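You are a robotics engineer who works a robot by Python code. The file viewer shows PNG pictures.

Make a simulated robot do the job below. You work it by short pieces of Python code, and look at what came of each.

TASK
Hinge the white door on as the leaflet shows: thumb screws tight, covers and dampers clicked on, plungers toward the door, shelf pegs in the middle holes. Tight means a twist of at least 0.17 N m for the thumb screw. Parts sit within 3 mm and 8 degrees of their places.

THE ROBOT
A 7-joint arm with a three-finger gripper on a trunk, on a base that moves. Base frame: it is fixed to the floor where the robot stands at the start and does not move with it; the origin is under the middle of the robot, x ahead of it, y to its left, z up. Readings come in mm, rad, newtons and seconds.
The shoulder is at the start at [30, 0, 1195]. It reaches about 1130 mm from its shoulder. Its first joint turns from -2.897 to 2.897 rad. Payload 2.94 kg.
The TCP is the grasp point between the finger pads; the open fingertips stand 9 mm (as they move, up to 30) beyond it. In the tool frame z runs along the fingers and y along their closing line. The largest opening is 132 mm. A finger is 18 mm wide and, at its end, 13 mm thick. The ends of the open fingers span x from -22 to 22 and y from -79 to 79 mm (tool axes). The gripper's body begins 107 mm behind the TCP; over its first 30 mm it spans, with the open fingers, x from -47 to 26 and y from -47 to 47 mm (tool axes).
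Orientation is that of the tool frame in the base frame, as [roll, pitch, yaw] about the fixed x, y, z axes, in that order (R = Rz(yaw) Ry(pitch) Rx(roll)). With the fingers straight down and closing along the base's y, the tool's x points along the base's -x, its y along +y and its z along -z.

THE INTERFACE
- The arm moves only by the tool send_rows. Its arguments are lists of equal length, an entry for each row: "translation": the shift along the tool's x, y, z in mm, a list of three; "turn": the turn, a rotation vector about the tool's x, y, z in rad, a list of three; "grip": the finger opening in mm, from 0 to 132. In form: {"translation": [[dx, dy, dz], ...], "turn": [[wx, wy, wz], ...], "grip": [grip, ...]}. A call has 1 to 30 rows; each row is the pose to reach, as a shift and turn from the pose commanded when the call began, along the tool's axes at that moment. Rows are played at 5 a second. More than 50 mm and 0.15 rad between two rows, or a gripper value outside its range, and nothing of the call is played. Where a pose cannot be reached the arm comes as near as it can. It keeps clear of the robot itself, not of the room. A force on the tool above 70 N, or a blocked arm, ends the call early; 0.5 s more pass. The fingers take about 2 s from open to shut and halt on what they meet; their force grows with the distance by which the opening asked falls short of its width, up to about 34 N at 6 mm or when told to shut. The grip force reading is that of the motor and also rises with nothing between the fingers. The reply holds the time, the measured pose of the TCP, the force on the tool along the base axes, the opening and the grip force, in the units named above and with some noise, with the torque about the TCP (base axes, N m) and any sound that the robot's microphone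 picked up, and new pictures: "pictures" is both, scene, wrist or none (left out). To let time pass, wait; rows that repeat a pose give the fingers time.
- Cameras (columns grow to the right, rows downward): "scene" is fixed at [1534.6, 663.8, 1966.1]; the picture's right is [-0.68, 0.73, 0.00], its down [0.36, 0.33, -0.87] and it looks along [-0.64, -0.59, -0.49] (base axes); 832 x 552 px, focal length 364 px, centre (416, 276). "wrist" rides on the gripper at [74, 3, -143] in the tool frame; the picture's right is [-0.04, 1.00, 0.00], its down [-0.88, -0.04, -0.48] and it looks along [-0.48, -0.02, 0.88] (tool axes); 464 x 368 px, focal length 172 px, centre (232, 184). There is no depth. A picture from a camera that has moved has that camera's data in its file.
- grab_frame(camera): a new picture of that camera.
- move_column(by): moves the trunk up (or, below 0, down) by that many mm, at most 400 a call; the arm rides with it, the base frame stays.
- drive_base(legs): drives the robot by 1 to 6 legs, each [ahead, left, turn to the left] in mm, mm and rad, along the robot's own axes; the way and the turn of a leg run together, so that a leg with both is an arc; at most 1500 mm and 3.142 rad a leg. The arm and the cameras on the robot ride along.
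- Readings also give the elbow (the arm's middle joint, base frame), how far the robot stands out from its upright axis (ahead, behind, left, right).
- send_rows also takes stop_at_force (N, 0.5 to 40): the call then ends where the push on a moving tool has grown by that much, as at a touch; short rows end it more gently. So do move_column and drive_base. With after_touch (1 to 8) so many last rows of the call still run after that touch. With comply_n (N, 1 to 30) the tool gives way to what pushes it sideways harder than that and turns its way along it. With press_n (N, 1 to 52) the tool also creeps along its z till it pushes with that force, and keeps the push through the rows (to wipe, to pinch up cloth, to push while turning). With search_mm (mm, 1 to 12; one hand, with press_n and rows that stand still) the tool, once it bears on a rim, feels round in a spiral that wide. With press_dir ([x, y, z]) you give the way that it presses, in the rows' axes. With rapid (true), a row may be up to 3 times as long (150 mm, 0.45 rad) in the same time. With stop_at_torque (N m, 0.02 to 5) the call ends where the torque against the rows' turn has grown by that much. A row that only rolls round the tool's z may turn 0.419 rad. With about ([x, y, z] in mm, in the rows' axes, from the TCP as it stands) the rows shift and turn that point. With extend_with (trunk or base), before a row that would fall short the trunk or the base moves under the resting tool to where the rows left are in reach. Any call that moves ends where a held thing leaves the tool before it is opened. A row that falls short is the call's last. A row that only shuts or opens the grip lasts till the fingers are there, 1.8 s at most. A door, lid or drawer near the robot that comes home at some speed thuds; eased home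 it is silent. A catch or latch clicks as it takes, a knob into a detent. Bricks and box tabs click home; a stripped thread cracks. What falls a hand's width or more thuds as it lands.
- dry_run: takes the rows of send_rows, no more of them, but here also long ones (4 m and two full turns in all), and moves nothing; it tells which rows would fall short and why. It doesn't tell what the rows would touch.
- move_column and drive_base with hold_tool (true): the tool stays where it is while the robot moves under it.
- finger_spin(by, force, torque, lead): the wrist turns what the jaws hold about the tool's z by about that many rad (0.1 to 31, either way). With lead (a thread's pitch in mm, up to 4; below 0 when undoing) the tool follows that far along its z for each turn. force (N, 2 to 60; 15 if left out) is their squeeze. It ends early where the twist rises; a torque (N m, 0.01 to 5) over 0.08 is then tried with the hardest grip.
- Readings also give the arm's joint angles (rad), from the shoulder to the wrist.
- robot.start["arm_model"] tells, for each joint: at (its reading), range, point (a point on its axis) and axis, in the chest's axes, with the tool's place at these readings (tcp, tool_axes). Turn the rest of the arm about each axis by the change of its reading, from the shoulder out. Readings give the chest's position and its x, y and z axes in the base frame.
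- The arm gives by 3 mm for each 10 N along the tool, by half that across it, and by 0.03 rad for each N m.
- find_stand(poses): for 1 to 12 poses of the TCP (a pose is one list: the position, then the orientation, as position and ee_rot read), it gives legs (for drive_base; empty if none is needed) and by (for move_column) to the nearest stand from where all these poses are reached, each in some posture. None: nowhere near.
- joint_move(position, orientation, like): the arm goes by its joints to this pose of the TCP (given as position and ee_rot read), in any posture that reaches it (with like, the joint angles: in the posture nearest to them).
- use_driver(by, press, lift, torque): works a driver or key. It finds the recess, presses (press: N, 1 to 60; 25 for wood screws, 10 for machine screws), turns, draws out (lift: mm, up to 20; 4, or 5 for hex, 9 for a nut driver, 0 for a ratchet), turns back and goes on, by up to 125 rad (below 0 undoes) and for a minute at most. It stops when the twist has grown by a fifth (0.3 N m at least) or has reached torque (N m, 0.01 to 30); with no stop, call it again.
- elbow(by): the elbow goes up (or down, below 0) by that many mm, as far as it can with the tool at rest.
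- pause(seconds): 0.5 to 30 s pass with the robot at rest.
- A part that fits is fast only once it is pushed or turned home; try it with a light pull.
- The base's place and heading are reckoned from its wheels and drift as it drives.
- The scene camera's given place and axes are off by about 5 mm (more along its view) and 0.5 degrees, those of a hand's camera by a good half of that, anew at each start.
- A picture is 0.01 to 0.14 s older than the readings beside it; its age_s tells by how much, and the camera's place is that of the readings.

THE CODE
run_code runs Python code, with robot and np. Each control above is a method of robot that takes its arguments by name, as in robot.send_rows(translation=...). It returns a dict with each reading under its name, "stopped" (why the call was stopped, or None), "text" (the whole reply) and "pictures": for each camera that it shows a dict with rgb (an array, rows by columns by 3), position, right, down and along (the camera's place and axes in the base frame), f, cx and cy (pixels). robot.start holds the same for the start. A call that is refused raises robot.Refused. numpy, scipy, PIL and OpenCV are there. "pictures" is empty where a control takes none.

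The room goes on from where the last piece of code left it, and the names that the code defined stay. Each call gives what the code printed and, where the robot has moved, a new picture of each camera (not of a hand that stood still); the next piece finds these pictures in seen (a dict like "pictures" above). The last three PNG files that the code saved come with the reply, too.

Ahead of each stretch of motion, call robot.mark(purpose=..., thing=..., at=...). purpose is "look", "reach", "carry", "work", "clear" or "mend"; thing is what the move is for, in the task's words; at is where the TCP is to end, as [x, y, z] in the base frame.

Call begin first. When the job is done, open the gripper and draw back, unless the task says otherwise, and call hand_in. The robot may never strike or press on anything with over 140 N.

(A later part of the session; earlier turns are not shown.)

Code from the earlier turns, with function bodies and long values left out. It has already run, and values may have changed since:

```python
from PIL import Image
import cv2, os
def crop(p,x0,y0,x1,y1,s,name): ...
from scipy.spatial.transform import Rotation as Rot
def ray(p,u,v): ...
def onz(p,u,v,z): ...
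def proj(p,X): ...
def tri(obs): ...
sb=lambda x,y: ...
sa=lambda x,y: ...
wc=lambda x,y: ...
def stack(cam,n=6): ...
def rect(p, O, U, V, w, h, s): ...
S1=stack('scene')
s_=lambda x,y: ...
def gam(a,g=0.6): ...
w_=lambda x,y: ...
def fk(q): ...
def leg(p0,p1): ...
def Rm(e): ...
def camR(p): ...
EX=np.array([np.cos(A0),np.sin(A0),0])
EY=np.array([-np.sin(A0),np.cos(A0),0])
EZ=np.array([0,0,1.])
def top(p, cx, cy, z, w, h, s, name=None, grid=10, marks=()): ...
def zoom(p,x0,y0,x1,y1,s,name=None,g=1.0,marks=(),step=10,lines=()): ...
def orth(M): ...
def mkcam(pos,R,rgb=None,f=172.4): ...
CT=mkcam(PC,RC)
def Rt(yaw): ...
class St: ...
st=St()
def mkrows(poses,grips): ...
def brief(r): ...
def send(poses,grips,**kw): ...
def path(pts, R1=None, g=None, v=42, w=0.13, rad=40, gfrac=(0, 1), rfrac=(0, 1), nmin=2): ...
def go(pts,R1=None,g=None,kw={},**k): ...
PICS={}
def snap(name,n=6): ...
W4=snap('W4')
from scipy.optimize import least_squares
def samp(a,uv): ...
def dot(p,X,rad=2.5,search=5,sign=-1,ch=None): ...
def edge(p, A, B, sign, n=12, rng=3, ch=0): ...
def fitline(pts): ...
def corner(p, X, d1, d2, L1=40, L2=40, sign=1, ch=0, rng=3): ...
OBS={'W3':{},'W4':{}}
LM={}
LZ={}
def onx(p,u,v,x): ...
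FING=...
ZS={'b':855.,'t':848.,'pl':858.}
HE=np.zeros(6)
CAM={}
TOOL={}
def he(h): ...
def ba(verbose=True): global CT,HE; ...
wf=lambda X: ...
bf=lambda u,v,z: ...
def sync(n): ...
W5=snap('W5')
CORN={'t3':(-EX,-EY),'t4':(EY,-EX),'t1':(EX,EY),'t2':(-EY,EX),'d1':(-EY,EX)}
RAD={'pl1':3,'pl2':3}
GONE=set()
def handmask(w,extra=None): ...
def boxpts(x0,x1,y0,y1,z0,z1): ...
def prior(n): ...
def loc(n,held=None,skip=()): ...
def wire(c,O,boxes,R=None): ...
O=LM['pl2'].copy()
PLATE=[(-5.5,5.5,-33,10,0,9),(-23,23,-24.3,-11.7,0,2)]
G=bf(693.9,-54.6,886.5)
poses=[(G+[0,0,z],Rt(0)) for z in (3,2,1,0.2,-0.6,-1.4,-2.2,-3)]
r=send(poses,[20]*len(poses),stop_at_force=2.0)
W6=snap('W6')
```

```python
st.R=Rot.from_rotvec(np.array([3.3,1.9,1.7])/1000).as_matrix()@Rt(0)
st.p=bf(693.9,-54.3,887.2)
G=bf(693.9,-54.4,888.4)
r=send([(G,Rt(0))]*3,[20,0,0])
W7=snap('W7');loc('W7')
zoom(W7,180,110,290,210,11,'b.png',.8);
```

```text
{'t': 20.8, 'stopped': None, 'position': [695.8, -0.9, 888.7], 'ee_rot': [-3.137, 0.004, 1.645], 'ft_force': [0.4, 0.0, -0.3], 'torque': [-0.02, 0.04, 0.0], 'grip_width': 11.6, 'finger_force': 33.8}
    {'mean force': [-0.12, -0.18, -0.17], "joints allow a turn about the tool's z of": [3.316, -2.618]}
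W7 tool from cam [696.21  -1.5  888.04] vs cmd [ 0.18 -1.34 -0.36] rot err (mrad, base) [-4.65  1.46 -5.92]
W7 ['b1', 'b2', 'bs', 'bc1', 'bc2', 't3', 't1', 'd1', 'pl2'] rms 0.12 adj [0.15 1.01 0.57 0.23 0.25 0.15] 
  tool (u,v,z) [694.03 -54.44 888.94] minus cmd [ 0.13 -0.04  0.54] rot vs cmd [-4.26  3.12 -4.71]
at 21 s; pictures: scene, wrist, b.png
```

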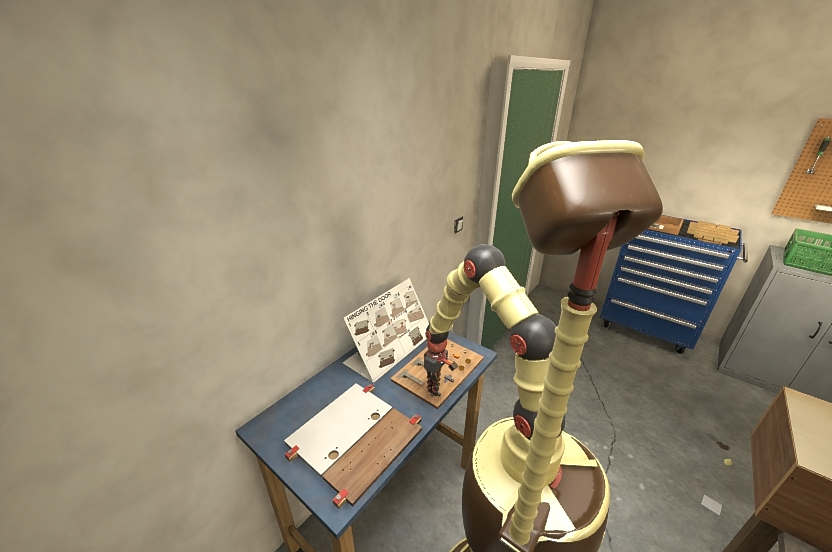

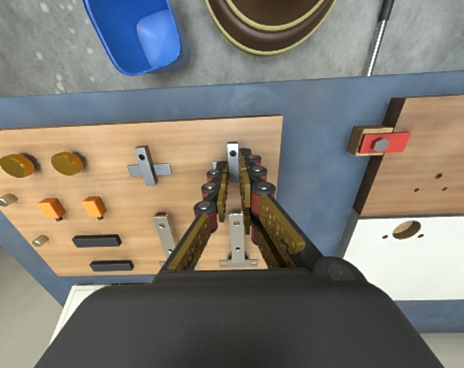

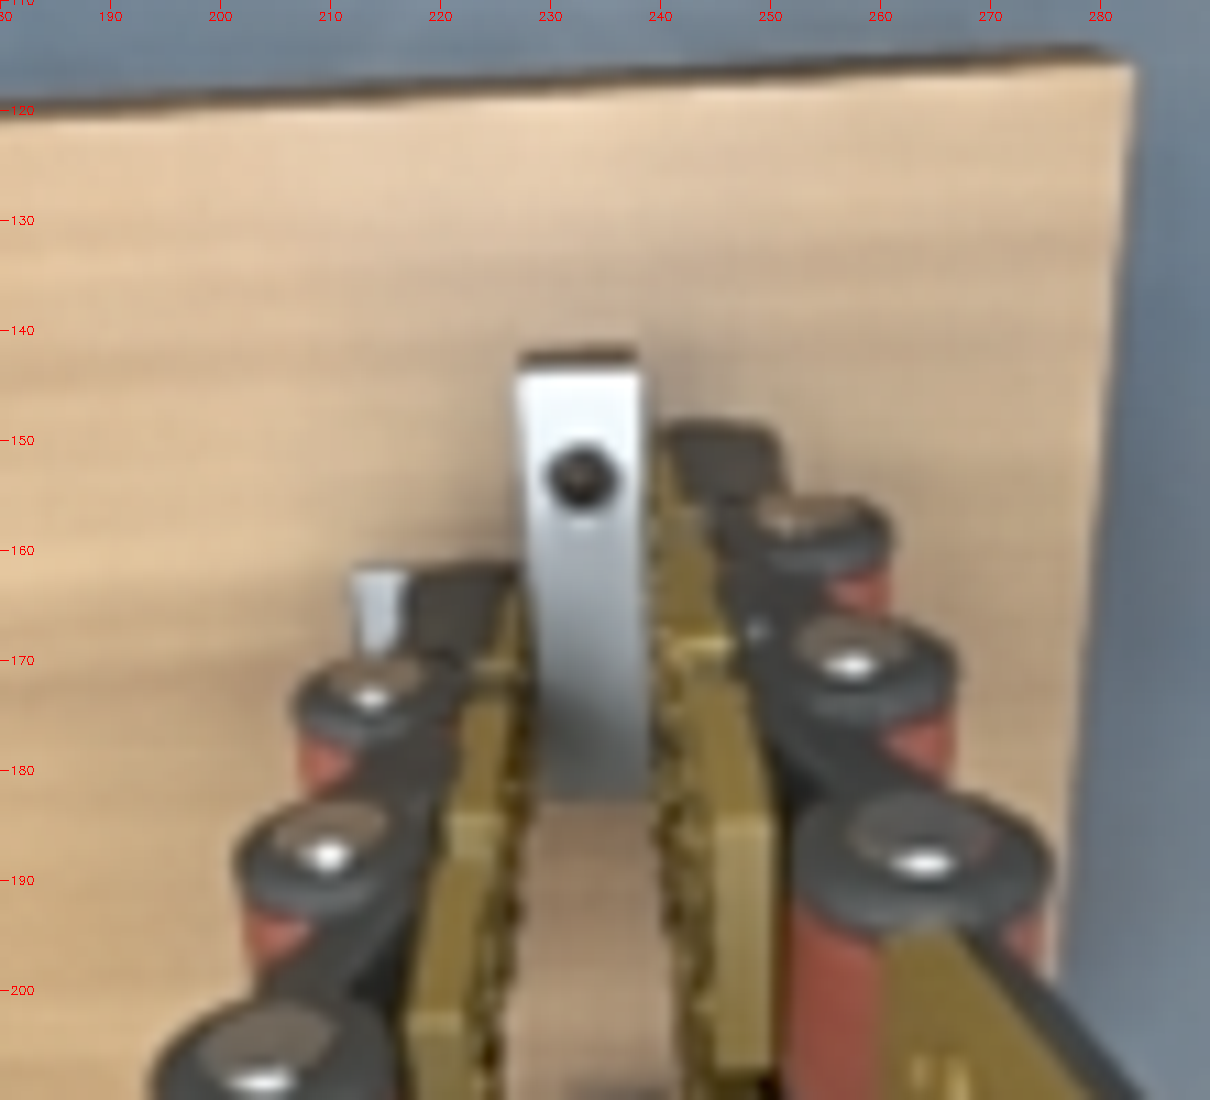

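```python
GONE.add('pl1')
LM['ac1']=bf(1098.9,-169.5,855.3);LZ['ac1']='b'
def carry(T,R1=None,lift=14,zc=935,nslow=3,**k):
    # slow straight lift, then a rounded path, in one call
    p0=st.p.copy();pre=[(p0+[0,0,lift*f],st.R) for f in (np.arange(1,nslow+1)/nslow)**1.5]
    st.p=pre[-1][0];poses,gr=path([[p0[0],p0[1],zc],[T[0],T[1],zc],T],R1,rad=25,rfrac=(.08,.92),**k);st.p=p0
    return send(pre+poses,[st.g]*nslow+gr)
T=bf(1122.9,-94.0,910)
robot.mark(purpose='carry',thing='mounting plate',at=bf(1122.9,-94,891).tolist())
carry(T)
W8=snap('W8');loc('W8',boxpts(-18,30,-25,25,22,48));ba()
for k in LM: print(k,wf(LM[k]))
zoom(W8,170,100,300,240,8,'b.png',.8,marks=[proj(CAM['W8'],LM[k]) for k in LM]);
```

```text
{'t': 25.2, 'stopped': None, 'position': [1128.2, -7.0, 911.0], 'ee_rot': [-3.137, 0.004, 1.645], 'ft_force': [-1.0, 0.6, -0.1], 'torque': [-0.01, 0.0, -0.05], 'grip_width': 11.6, 'finger_force': 33.7}
    {"joints allow a turn about the tool's z of": [2.443, -3.491]}
W8 tool from cam [1128.13   -7.76  910.21] vs cmd [ 1.32 -1.54  0.21] rot err (mrad, base) [-2.98  3.2  -5.03]
W8 ['b1', 'b2', 'bs', 'p1', 'p2', 'p3', 'q1', 'q2', 'q3', 'bc1', 'bc2', 'd1'] rms 0.22 adj [-1.57  0.98 -0.2  -0.14  0.62 -1.58] 
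  tool (u,v,z) [1122.67  -94.17  910.4 ] minus cmd [-0.23 -0.17  0.4 ] rot vs cmd [-3.79  4.36 -6.  ]
HE [ 0.94 -0.64  0.6   6.38 -6.23  3.26] {'b': np.float64(854.76), 't': np.float64(852.08), 'pl': np.float64(863.17)}
W3 rms 0.09 adj [ 0.18 -0.42  0.68 -0.83  0.11  0.26] []
W4 rms 0.09 adj [-0.22  0.18 -0.08  0.41 -0.28 -0.88] []
W5 rms 0.10 adj [ 0.52 -0.28 -0.21 -0.22 -0.05  1.06] []
W6 rms 0.13 adj [-0.27 -0.39 -0.62 -0.4   0.76  0.23] []
W7 rms 0.09 adj [ 0.18  0.73  0.42  0.18 -0.07  0.07] []
W8 rms 0.13 adj [-0.4   0.2  -0.2   0.13  0.1  -0.84] []
b1 [907.72 -95.27 854.76]
b2 [939.7  -95.23 854.76]
bs [924.25 -77.2  854.76]
p1 [991.53 -95.42 854.76]
p2 [1023.86  -95.45  854.76]
p3 [1055.81  -95.58  854.76]
a1 [1107.8   -95.63  854.76]
a2 [1139.68  -96.    854.76]
as [1123.96  -77.89  854.76]
q1 [992.01 -23.45 854.76]
q2 [1023.99  -23.55  854.76]
q3 [1055.88  -23.59  854.76]
bc1 [ 899.66 -171.03  854.76]
bc2 [ 947.86 -171.1   854.76]
ac2 [1147.56 -171.53  854.76]
t3 [744.04  -5.17 852.08]
t4 [ 744.16 -245.48  852.08]
t1 [ 382.63 -245.5   852.08]
t2 [383.78  -3.95 852.08]
d1 [ 853.3  -137.8   854.76]
pl1 [694.01 -37.19 863.17]
pl2 [599.49 -36.52 863.17]
ac1 [1098.9 -169.5  855.3]
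at 25 s; pictures: scene, wrist, b.png
```

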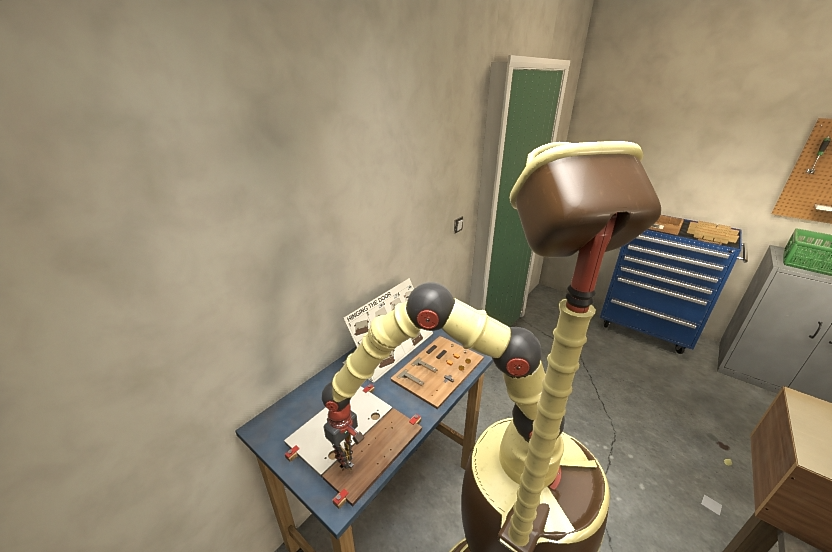

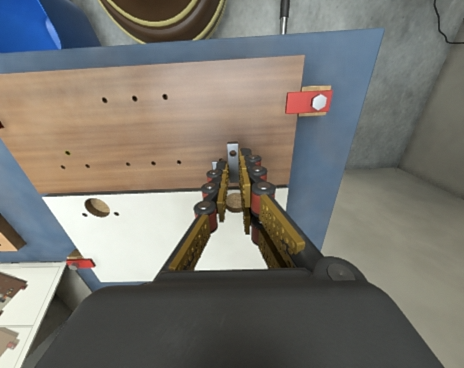

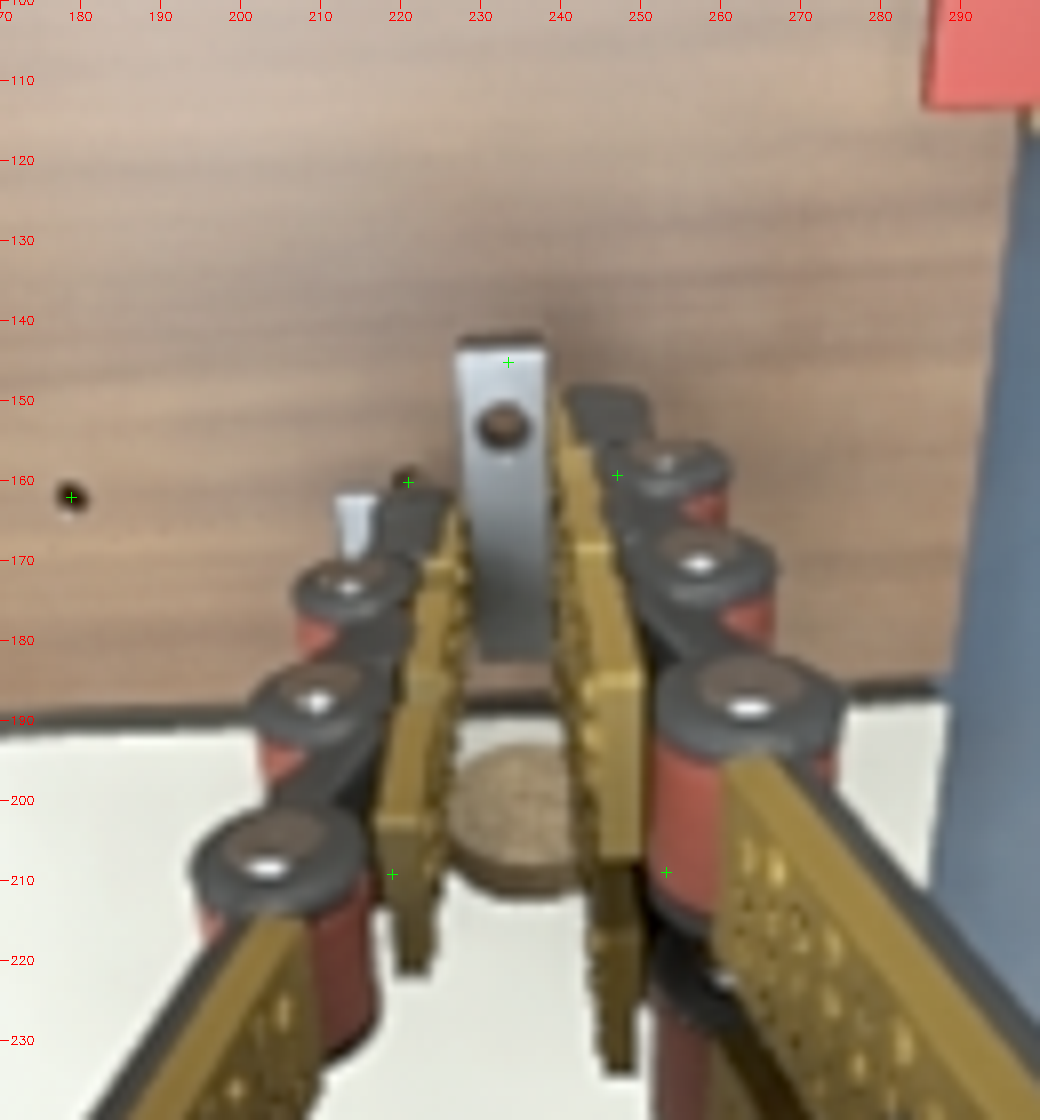

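```python
INTR=np.array([172.4,0.])
def proj(p,X):
    d=np.array(X,float)-p['position']; z=d@p['along'];a=(d@p['right'])/z;b=(d@p['down'])/z;s=1+p.get('k',0)*np.minimum(a*a+b*b,3.2)
    return np.stack([p['cx']+p['f']*a*s,p['cy']+p['f']*b*s],-1)
def ray(p,u,v):
    a0=(u-p['cx'])/p['f'];b0=(v-p['cy'])/p['f'];a,b=a0,b0
    for i in range(8): s=1+p.get('k',0)*(a*a+b*b);a,b=a0/s,b0/s
    d=p['along']+p['right']*a+p['down']*b
    return np.array(p['position'],float),d/np.linalg.norm(d)
def mkcam(pos,R,rgb=None,I=None):
    I=INTR if I is None else I
    return dict(position=np.array(pos,float),right=R[:,0],down=R[:,1],along=R[:,2],f=I[0],k=I[1]/100,cx=232.,cy=184.,rgb=rgb)
TPL={'p1':(-32,0),'p2':(0,0),'p3':(32,0),'q1':(-32,72),'q2':(0,72),'q3':(32,72),'a1':(84,0),'a2':(116,0),'b1':(-116,0),'b2':(-84,0),'as':(100,18),'bs':(-100,18)}
BRD=np.array([LM['p2'][0],LM['p2'][1],78.])
from scipy.sparse import lil_matrix
def ba(verbose=True,names=None):
    global HE,CT,INTR,BRD
    names=names or list(OBS);lms=[k for k in LM if any(k in OBS[n] for n in names)];zs=list(ZS)
    x0=np.r_[HE,INTR,BRD,[ZS[z] for z in zs],np.ravel([LM[k][:2] for k in lms]),np.zeros(6*len(names))]
    zi=np.array([zs.index(LZ[k]) for k in lms]);nz=len(zs);nl=len(lms);o=11
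    idx={n:[lms.index(k) for k in OBS[n]] for n in names};uv={n:np.array(list(OBS[n].values())).reshape(-1,2) for n in names}
    pr={n:prior(n) for n in names};ti=[lms.index(k) for k in TPL if k in lms];tp=np.array([TPL[k] for k in TPL if k in lms])
    def un(x):
        L=np.c_[x[o+nz:o+nz+2*nl].reshape(-1,2),x[o:o+nz][zi]];pc,rc=he(x[:6]);C={};T={}
        D=x[o+nz+2*nl:].reshape(-1,6);RR=Rot.from_rotvec(D[:,3:]/1000).as_matrix()
        for n,d,dR in zip(names,D,RR):
            t=pr[n][0]+d[:3];R=dR@pr[n][1]
            C[n]=mkcam(t+R@pc,R@rc,PICS[n]['rgb'],x[6:8]);T[n]=(t,R)
        return L,C,T
    def res(x):
        L,C,T=un(x);e=[x[:3]/2,x[3:6]/5,(x[6:8]-[172.4,0])/[1,2],(x[o:o+nz]-x0[o:o+nz])/30,(x[o+nz+2*nl:].reshape(-1,6)/[.6,.6,.6,1.5,1.5,1.5]).ravel()]
        c,s=np.cos(x[10]/1000),np.sin(x[10]/1000);e.append((L[ti,:2]-x[8:10]-tp@np.array([[c,s],[-s,c]])).ravel()/.15)
        ct=mkcam(*he(x[:6]),I=x[6:8]);e.append((proj(ct,[f[1] for f in FING])-[f[0] for f in FING]).ravel()/.4)
        for n in names:
            z=(proj(C[n],L[idx[n]])-uv[n]).ravel()/.15;e.append(np.sign(z)*np.sqrt(8*(np.sqrt(1+z*z/4)-1)))
        return np.concatenate(e)
    s=least_squares(res,x0,max_nfev=25);L,C,T=un(s.x);HE=s.x[:6];INTR=s.x[6:8];BRD=s.x[8:11];CT=mkcam(*he(HE))
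    for z,v in zip(zs,s.x[o:o+nz]): ZS[z]=v
    for k,v in zip(lms,L): LM[k]=v
    CAM.update(C);TOOL.update(T)
    print('HE',HE,'INTR',INTR,'BRD',BRD,{k:round(float(v),2) for k,v in ZS.items()},'cost',round(s.cost,1))
    if verbose:
        for n,d in zip(names,s.x[o+nz+2*nl:].reshape(-1,6)):
            e=proj(C[n],L[idx[n]])-uv[n];print(n,'rms %.2f'%e.std(),'adj',d,[(k,np.round(v,1).tolist()) for k,v in zip(OBS[n],e) if abs(v).max()>.4])
ba()
def bd(a,b,z):
    c,s=np.cos(BRD[2]/1000),np.sin(BRD[2]/1000);return np.array([BRD[0]+c*a-s*b,BRD[1]+s*a+c*b,ZS['b']+z])
def inb(X):
    c,s=np.cos(BRD[2]/1000),np.sin(BRD[2]/1000);d=np.array(X)-[BRD[0],BRD[1],ZS['b']];return np.array([c*d[0]+s*d[1],-s*d[0]+c*d[1],d[2]])
for k in LM: print(k,inb(LM[k]))
def ct(n):
    c=dict(CT);c['rgb']=PICS[n]['rgb'];return c
zt=TOOL['W7'][0][2]-ZS['pl']
for n in('W7','W8'):
    h=dot(ct(n),[18,0,zt],3)[1];t,R=TOOL[n];print(n,'hole in tool',h,'on board',inb(t+R@h),'tool',inb(t))
```

```text
HE [ 0.74 -0.65  0.86  6.45 -5.94  3.19] INTR [172.06  -0.04] BRD [1028.19  -15.33   75.08] {'b': 854.89, 't': 852.19, 'pl': 863.28} cost 46.0
W3 rms 0.09 adj [ 0.24 -0.58  0.55 -0.93  0.16  0.34] []
W4 rms 0.10 adj [-0.26  0.19 -0.06  0.45 -0.32 -0.92] []
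W5 rms 0.11 adj [ 0.49 -0.25 -0.2  -0.33 -0.05  1.1 ] []
W6 rms 0.14 adj [-0.31 -0.37 -0.6  -0.55  0.75  0.27] []
W7 rms 0.10 adj [ 0.15  0.77  0.47  0.22 -0.03  0.04] []
W8 rms 0.12 adj [-0.29  0.24 -0.17  0.45  0.09 -0.9 ] []
b1 [-116.11   -0.08    0.  ]
b2 [-84.09   0.03   0.  ]
bs [-99.75  18.05   0.  ]
p1 [-32.12   0.     0.  ]
p2 [0.04 0.02 0.  ]
p3 [32.02  0.01  0.  ]
a1 [84.02  0.03  0.  ]
a2 [115.99  -0.02   0.  ]
as [100.03  18.     0.  ]
q1 [-31.99  71.98   0.  ]
q2 [ 0.01 71.97  0.  ]
q3 [31.95 72.    0.  ]
bc1 [-123.95  -75.88    0.  ]
bc2 [-75.69 -75.8    0.  ]
ac2 [124.12 -75.64   0.  ]
t3 [-280.14   89.49   -2.69]
t4 [-279.27 -150.88   -2.69]
t1 [-641.24 -152.11   -2.69]
t2 [-640.81   89.7    -2.69]
d1 [-170.45  -42.77    0.  ]
pl1 [-330.07   57.33    8.39]
pl2 [-424.58   57.71    8.39]
ac1 [ 75.25 -73.88   0.41]
W7 hole in tool [17.63 -0.3  25.56] on board [-330.32   57.29    8.32] tool [-329.98   39.77   33.95]
W8 hole in tool [17.23 -0.57 25.56] on board [99.38 17.85 29.94] tool [100.02   0.69  55.55]
at 25 s; pictures: none, as the robot has not moved
```

```python
def lower(dxy,steps,R=None,**kw):
    R=st.R if R is None else R;p0=st.p+np.array([dxy[0],dxy[1],0.])
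    return send([(p0-[0,0,z],R) for z in np.cumsum(steps)],[st.g]*len(steps),**kw)
st.p=TOOL['W8'][0].copy()
r=lower(0.55*EX+0.1*EY,[3,3,2.5,2,2,2,2,2,1.5,1.5,1.5,1.5],stop_at_force=6)
W9=snap('W9');loc('W9',boxpts(-18,30,-25,25,22,48))
n='W9';h=dot(ct(n),[18,0,zt],3)[1];t,R=TOOL[n];print(n,'hole in tool',h,'on board',inb(t+R@h),'tool',inb(t))
zoom(W9,180,110,290,210,11,'b.png',.8);
```

```text
{'t': 28.2, 'stopped': "stopped in row 12: the force on the tool changed by as much as was asked; the commanded pose now lies on the row's line, as far along as the tool got", 'position': [1129.0, -7.5, 890.5], 'ee_rot': [-3.137, 0.004, 1.645], 'ft_force': [-1.0, -0.8, 0.7], 'torque': [-0.04, -0.04, -0.05], 'grip_width': 11.6, 'finger_force': 34.4}
    {"joints allow a turn about the tool's z of": [2.443, -3.491], 'stopped in row 12': "the force on the tool changed by as much as was asked; the commanded pose now lies on the row's line, as far along as the tool got"}
W9 tool from cam [1128.98   -6.71  890.89] vs cmd [-0.02  0.79  0.39] rot err (mrad, base) [-3.97  3.71 -6.13]
W9 ['b1', 'b2', 'bs', 'p1', 'p2', 'p3', 'q1', 'q2', 'q3', 'bc1', 'bc2', 'd1'] rms 0.14 adj [-0.5  -0.24  0.03  0.35  0.1  -0.16] 
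  tool (u,v,z) [1124.48  -95.26  890.73] minus cmd [-0.5   0.19  0.23] rot vs cmd [-3.8   4.09 -5.13]
W9 hole in tool [17.63 -0.34 25.56] on board [100.2   17.99  10.22] tool [100.62   0.44  35.84]
at 28 s; pictures: scene, wrist, b.png
```

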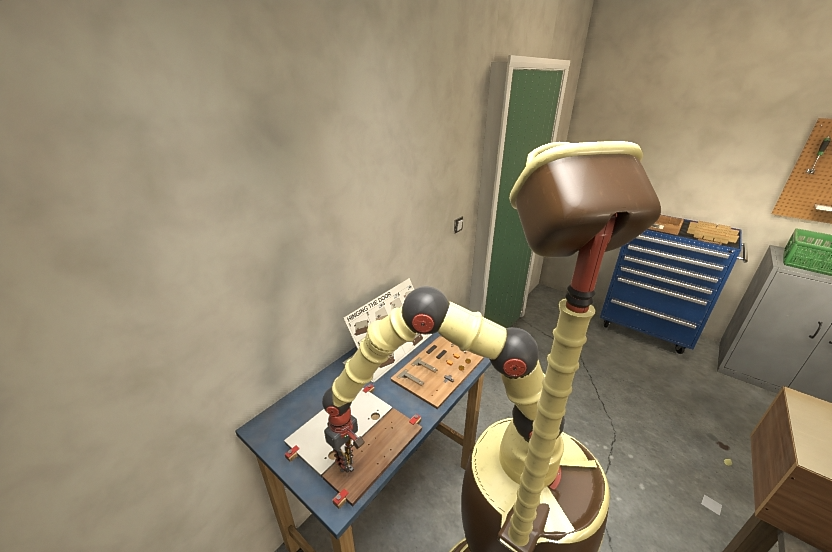

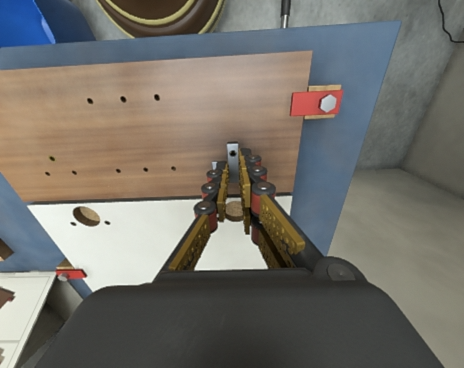

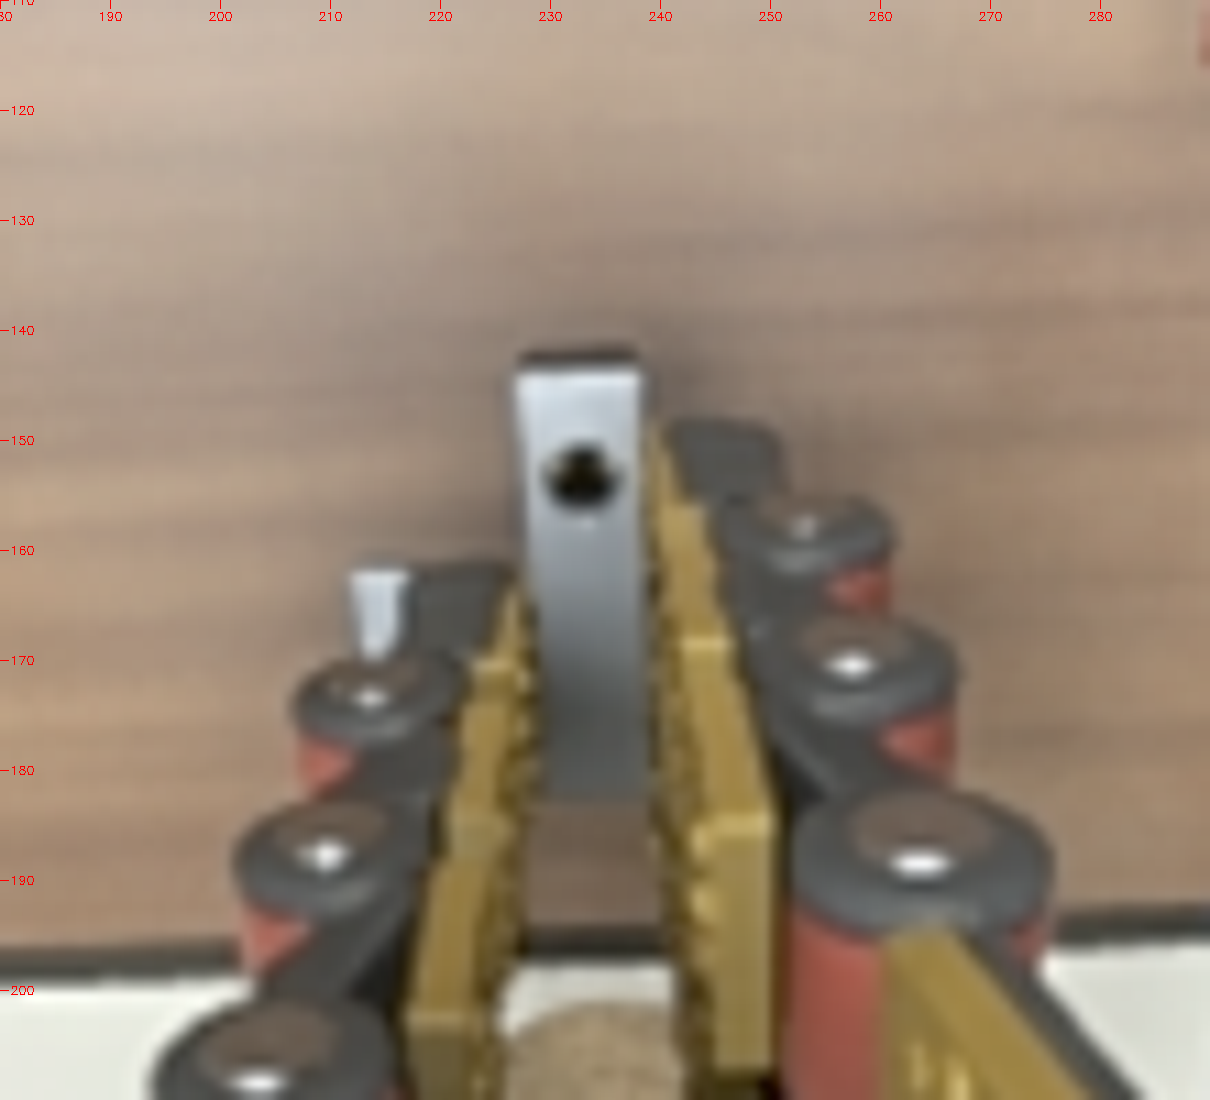

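```python
robot.mark(purpose='work',thing='mounting plate (press home)',at=st.p.tolist())
r=send([(st.p,st.R)]*6,[0]*6,press_n=18)
W10=snap('W10');loc('W10',boxpts(-18,30,-25,25,22,48))
n='W10';h=dot(ct(n),[18,0,zt],3)[1];t,R=TOOL[n];print(n,'hole in tool',h,'on board',inb(t+R@h),'tool',inb(t))
zoom(W10,180,110,290,210,11,'b.png',.8)
zoom(W4,205,185,270,260,14,'a.png',.9)
zoom(W5,140,200,200,275,14,'c.png',.9);
```

```text
{'t': 29.6, 'stopped': None, 'position': [1128.8, -7.2, 890.5], 'ee_rot': [-3.137, 0.004, 1.645], 'ft_force': [-2.3, 4.0, 18.7], 'torque': [0.12, 0.0, -0.02], 'grip_width': 11.6, 'finger_force': 34.0}
    {'mean force': [-1.16, 2.69, 15.67], "joints allow a turn about the tool's z of": [2.443, -3.491]}
W10 tool from cam [1128.78   -6.48  890.87] vs cmd [-0.02  0.72  0.37] rot err (mrad, base) [-3.78  3.05 -6.02]
W10 ['b1', 'b2', 'bs', 'p1', 'p2', 'p3', 'q1', 'q2', 'q3', 'bc1', 'bc2', 'd1'] rms 0.15 adj [-0.48 -0.    0.05  0.52 -0.3   0.5 ] 
  tool (u,v,z) [1124.34  -94.74  890.73] minus cmd [-0.46  0.4   0.23] rot vs cmd [-3.54  3.36 -4.41]
W10 hole in tool [17.69 -0.4  25.56] on board [100.01  18.56  10.23] tool [100.48   0.96  35.84]
at 30 s; pictures: scene, wrist, b.png, a.png, c.png
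```

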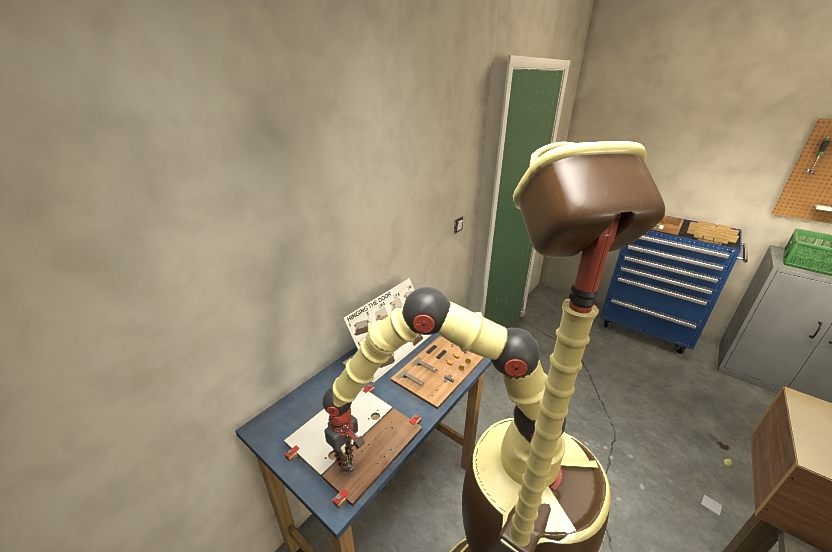

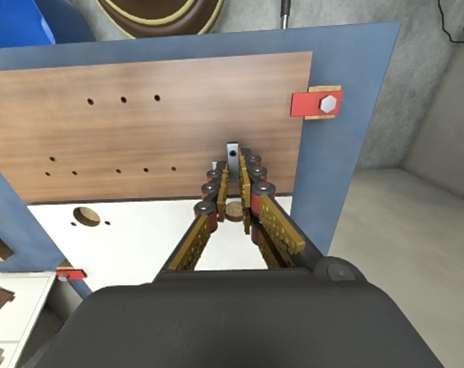

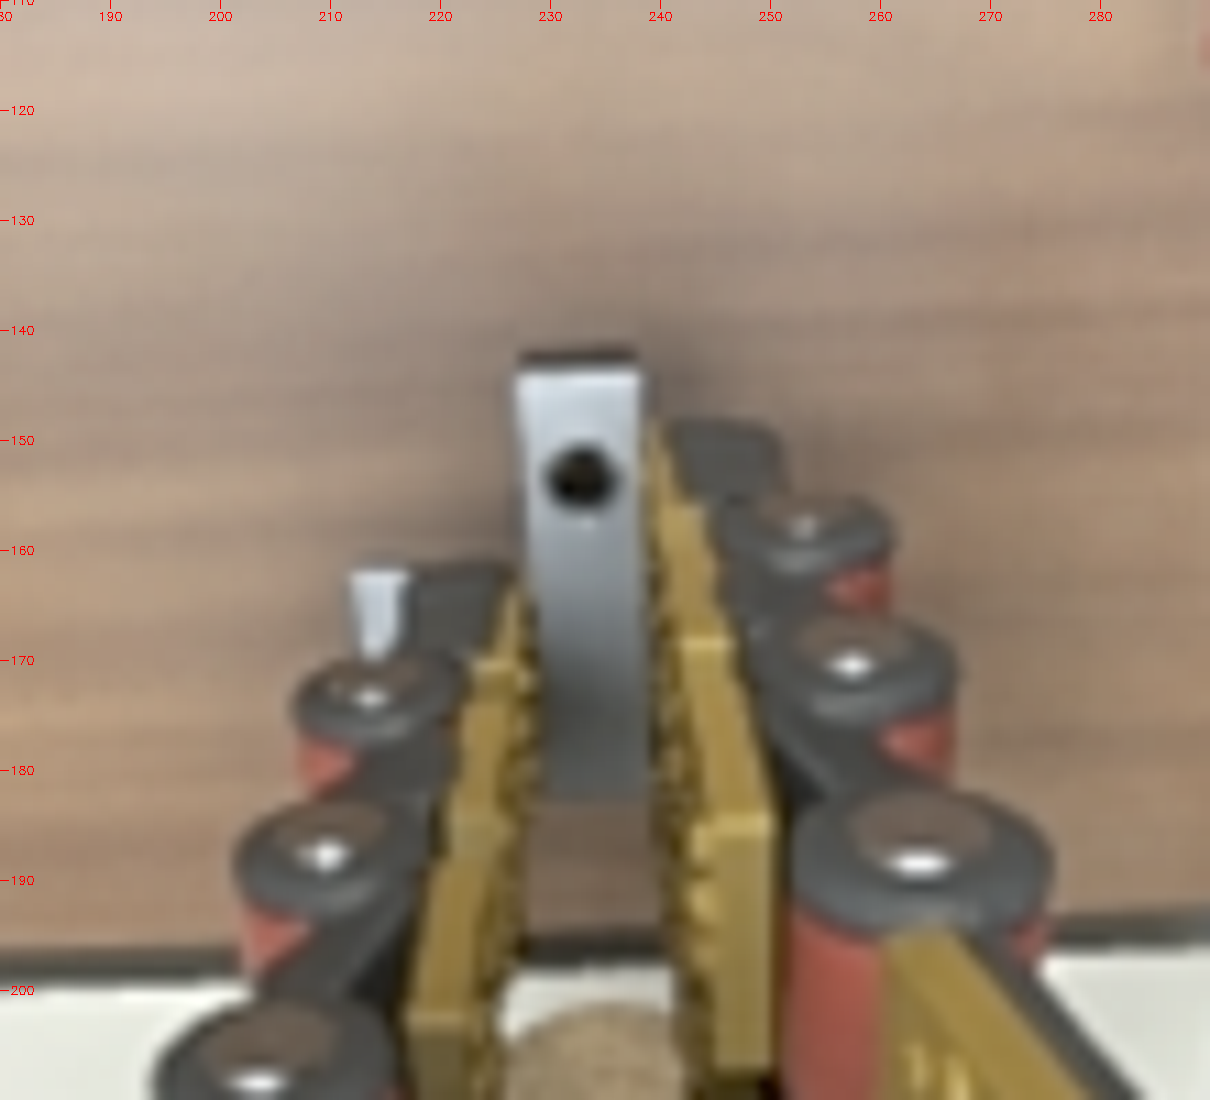

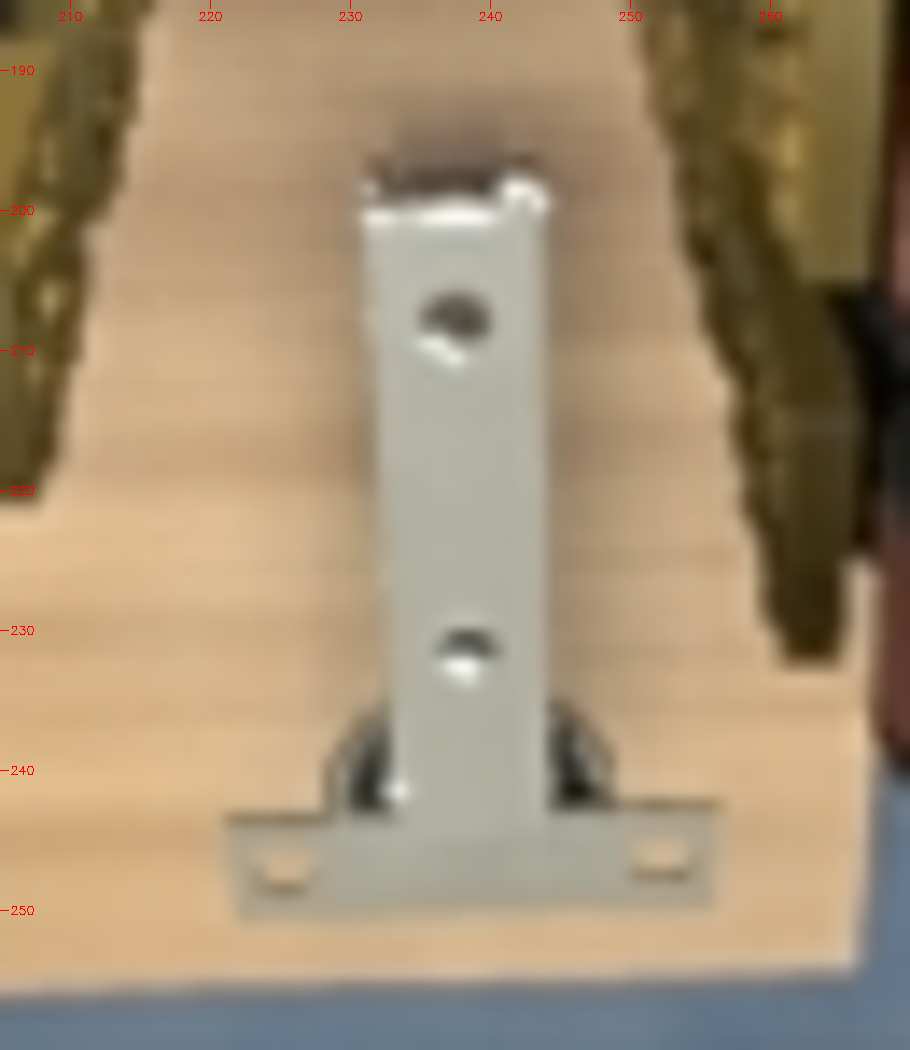

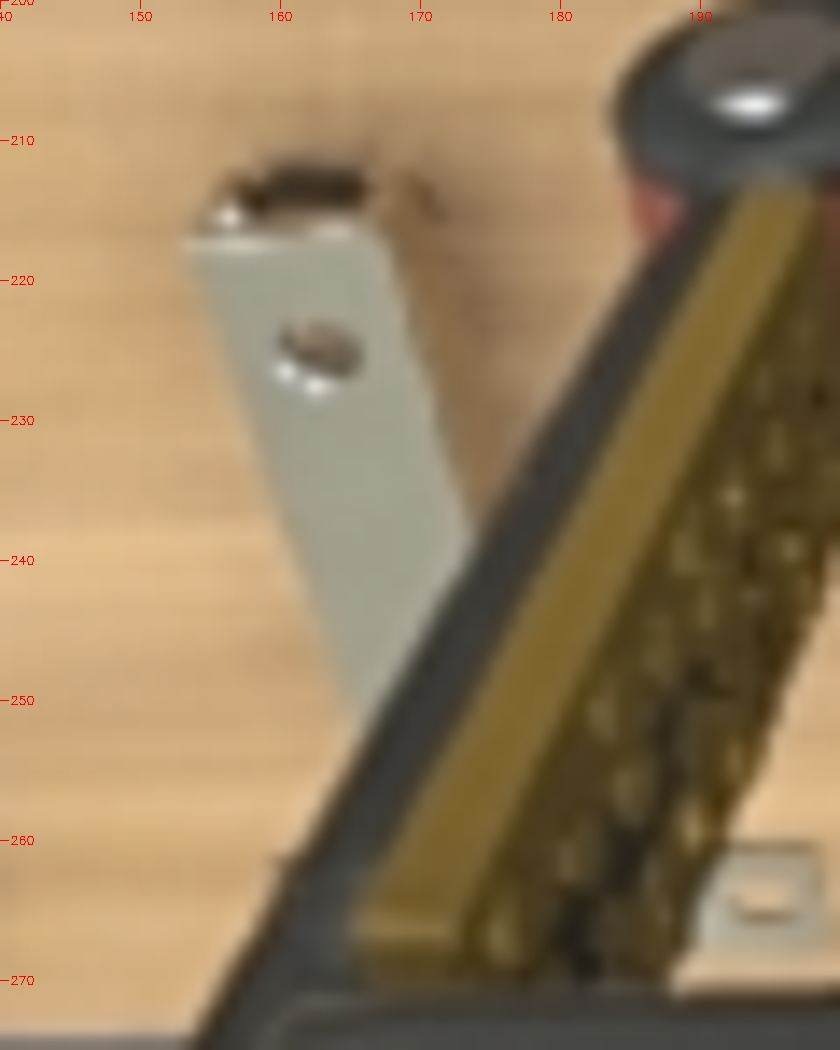

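```python
def topw(c,u,v,z,w,h,s,name=None,grid=10,marks=(),g=1.0):
    im=gam(rect(c,bf(u-w/2,v+h/2,z),EX,-EY,w,h,s),g).copy()
    for x in np.arange(np.ceil((u-w/2)/grid)*grid,u+w/2,grid):
        a=int((x-u+w/2)*s);cv2.line(im,(a,0),(a,12),(255,0,0),1);cv2.putText(im,'%d'%x,(a-14,26),0,.4,(255,0,0),1)
        for y in np.arange(np.ceil((v-h/2)/grid)*grid,v+h/2,grid): cv2.circle(im,(a,int((v+h/2-y)*s)),1,(0,0,255),-1)
    for y in np.arange(np.ceil((v-h/2)/grid)*grid,v+h/2,grid):
        b=int((v+h/2-y)*s);cv2.line(im,(0,b),(12,b),(255,0,0),1);cv2.putText(im,'%d'%y,(14,b+4),0,.4,(255,0,0),1)
    for m in marks:
        m=wf(np.array(m));cv2.drawMarker(im,(int((m[0]-u+w/2)*s),int((v+h/2-m[1])*s)),(0,255,0),cv2.MARKER_CROSS,10,1)
    if name: Image.fromarray(im).save(name)
    return im
def sv(ims,name): Image.fromarray(np.hstack(ims)).save(name)
sv([topw(CAM[n],694,-170,ZS['t']+12.5,76,140,6.5) for n in('W3','W4','W5')],'a.png')
zoom(S1,395,352,445,392,24,'b.png')
print(st.r['text'])
```

```text
t: 29.6
position: [1128.8, -7.2, 890.5]
ee_rot: [-3.137, 0.004, 1.645]
ft_force: [-2.3, 4.0, 18.7]
mean force: [-1.16, 2.69, 15.67]
torque: [0.12, 0.0, -0.02]
grip_width: 11.6
finger_force: 34.0
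joint angles: [-0.513, 0.414, 0.546, 1.641, -0.009, 0.538, 0.522]
elbow: [989.7, 200.9, 1492.8]
joints allow a turn about the tool's z of: [2.443, -3.491]
trunk travel left (down, up): [-258.0, 282.0]
robot x, y, heading: [824.9, 477.4, -1.498]
stands out: [573.0, 293.0, 332.0, 270.0]
chest position: [826.0, 476.6, 1193.4]
chest axes: [[0.0741, -0.9972, -0.0021], [0.9973, 0.0741, -0.0018], [0.002, -0.002, 1.0]]
at 30 s; pictures: a.png, b.png
```

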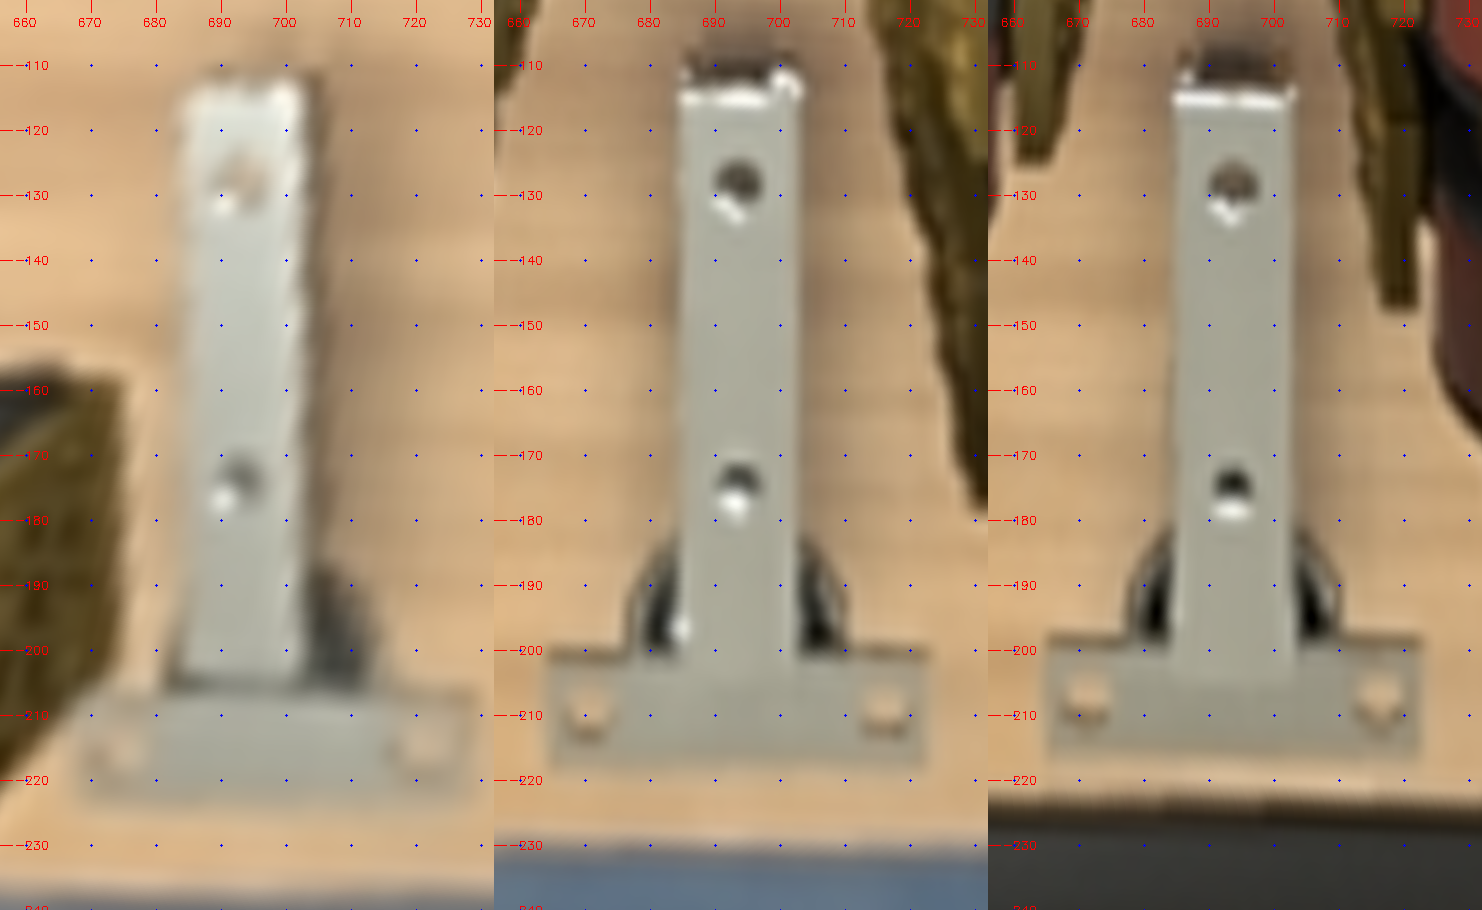

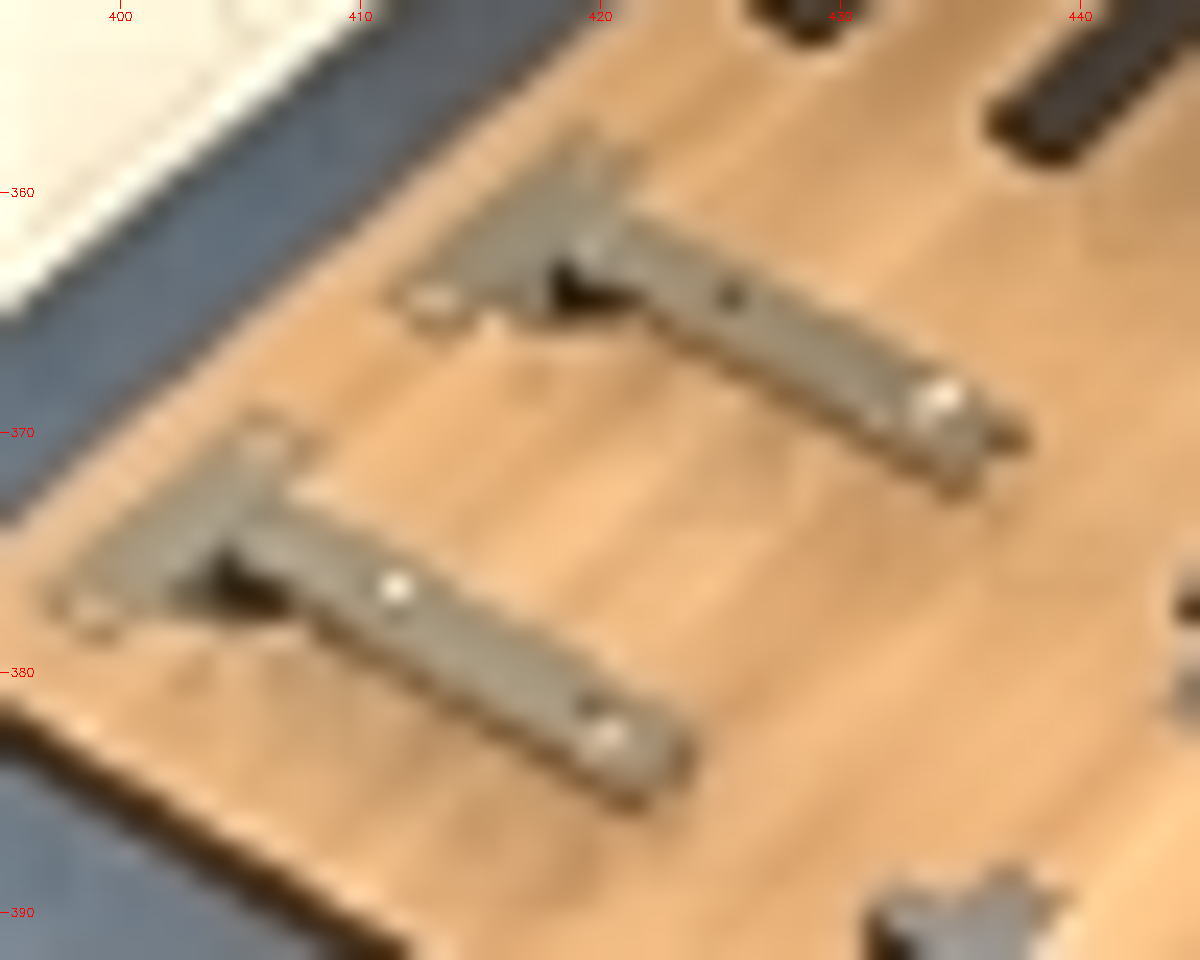

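```python
def release_to(T,R1,g_open,g_end,relief,zc=935,**k):
    p0=st.p.copy();p1=p0+[0,0,relief];g0=st.g
    pre=[(p1,st.R)]*2;gs=[g0,g_open]
    if relief==0: pre=pre[1:];gs=gs[1:]
    st.p=p1;st.g=g_open
    poses,gr=path([[p1[0],p1[1],zc],[T[0],T[1],zc],T],R1,g_end,rad=25,rfrac=(.1,.9),gfrac=(.2,.7),**k);st.p=p0;st.g=g0
    return send(pre+poses,gs+gr)
def letgo(g_open,relief,up=0):
    p1=st.p+[0,0,relief];poses=[(p1,st.R)]*2;gs=[st.g,g_open]
    if relief==0: poses=poses[1:];gs=gs[1:]
    for f in ((.3,1) if up else ()): poses.append((p1+[0,0,up*f],st.R));gs.append(g_open)
    return send(poses,gs)
def reach(T,R1,g,zc=935,**k):
    return go([[st.p[0],st.p[1],zc],[T[0],T[1],zc],T],R1,g,rad=25,rfrac=(.1,.9),gfrac=(.2,.7),**k)
st.p=TOOL['W10'][0]-[0,0,5.6]
robot.mark(purpose='clear',thing='mounting plate',at=(st.p+[0,0,5.5]).tolist())
letgo(24,5.5)
GONE|={'a1','a2','as'}
G=bf(693.7,-178,ZS['t']+34)
robot.mark(purpose='reach',thing='hinge',at=G.tolist())
reach(G+[0,0,16],Rt(0),34)
W11=snap('W11');loc('W11')
topw(CAM['W11'],694,-170,ZS['t']+13.3,76,140,7.5,'a.png');
```

```text
{'t': 30.7, 'stopped': None, 'position': [1128.5, -6.6, 890.1], 'ee_rot': [-3.137, 0.004, 1.645], 'ft_force': [-0.8, -0.1, 4.5], 'torque': [-0.01, -0.05, 0.01], 'grip_width': 23.9, 'finger_force': 0.0}
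    {"joints allow a turn about the tool's z of": [2.443, -3.491]}
{'t': 34.7, 'stopped': None, 'position': [704.6, -122.6, 900.5], 'ee_rot': [-3.137, 0.004, 1.645], 'ft_force': [-0.3, -0.6, -1.1], 'torque': [-0.01, -0.04, -0.03], 'grip_width': 33.0, 'finger_force': 0.0}
    {"joints allow a turn about the tool's z of": [3.142, -2.618]}
W11 tool from cam [ 705.17 -122.36  899.41] vs cmd [-0.29  1.05 -2.78] rot err (mrad, base) [-2.95  2.99 -3.54]
W11 ['bc1', 'd1'] rms 0.47 adj [-0.41 -0.27 -0.37  0.14  1.04 -1.84] 
  tool (u,v,z) [ 692.77 -177.27  899.58] minus cmd [-0.93  0.73 -2.61] rot vs cmd [-3.5   4.67 -5.51]
at 35 s; pictures: scene, wrist, a.png
```

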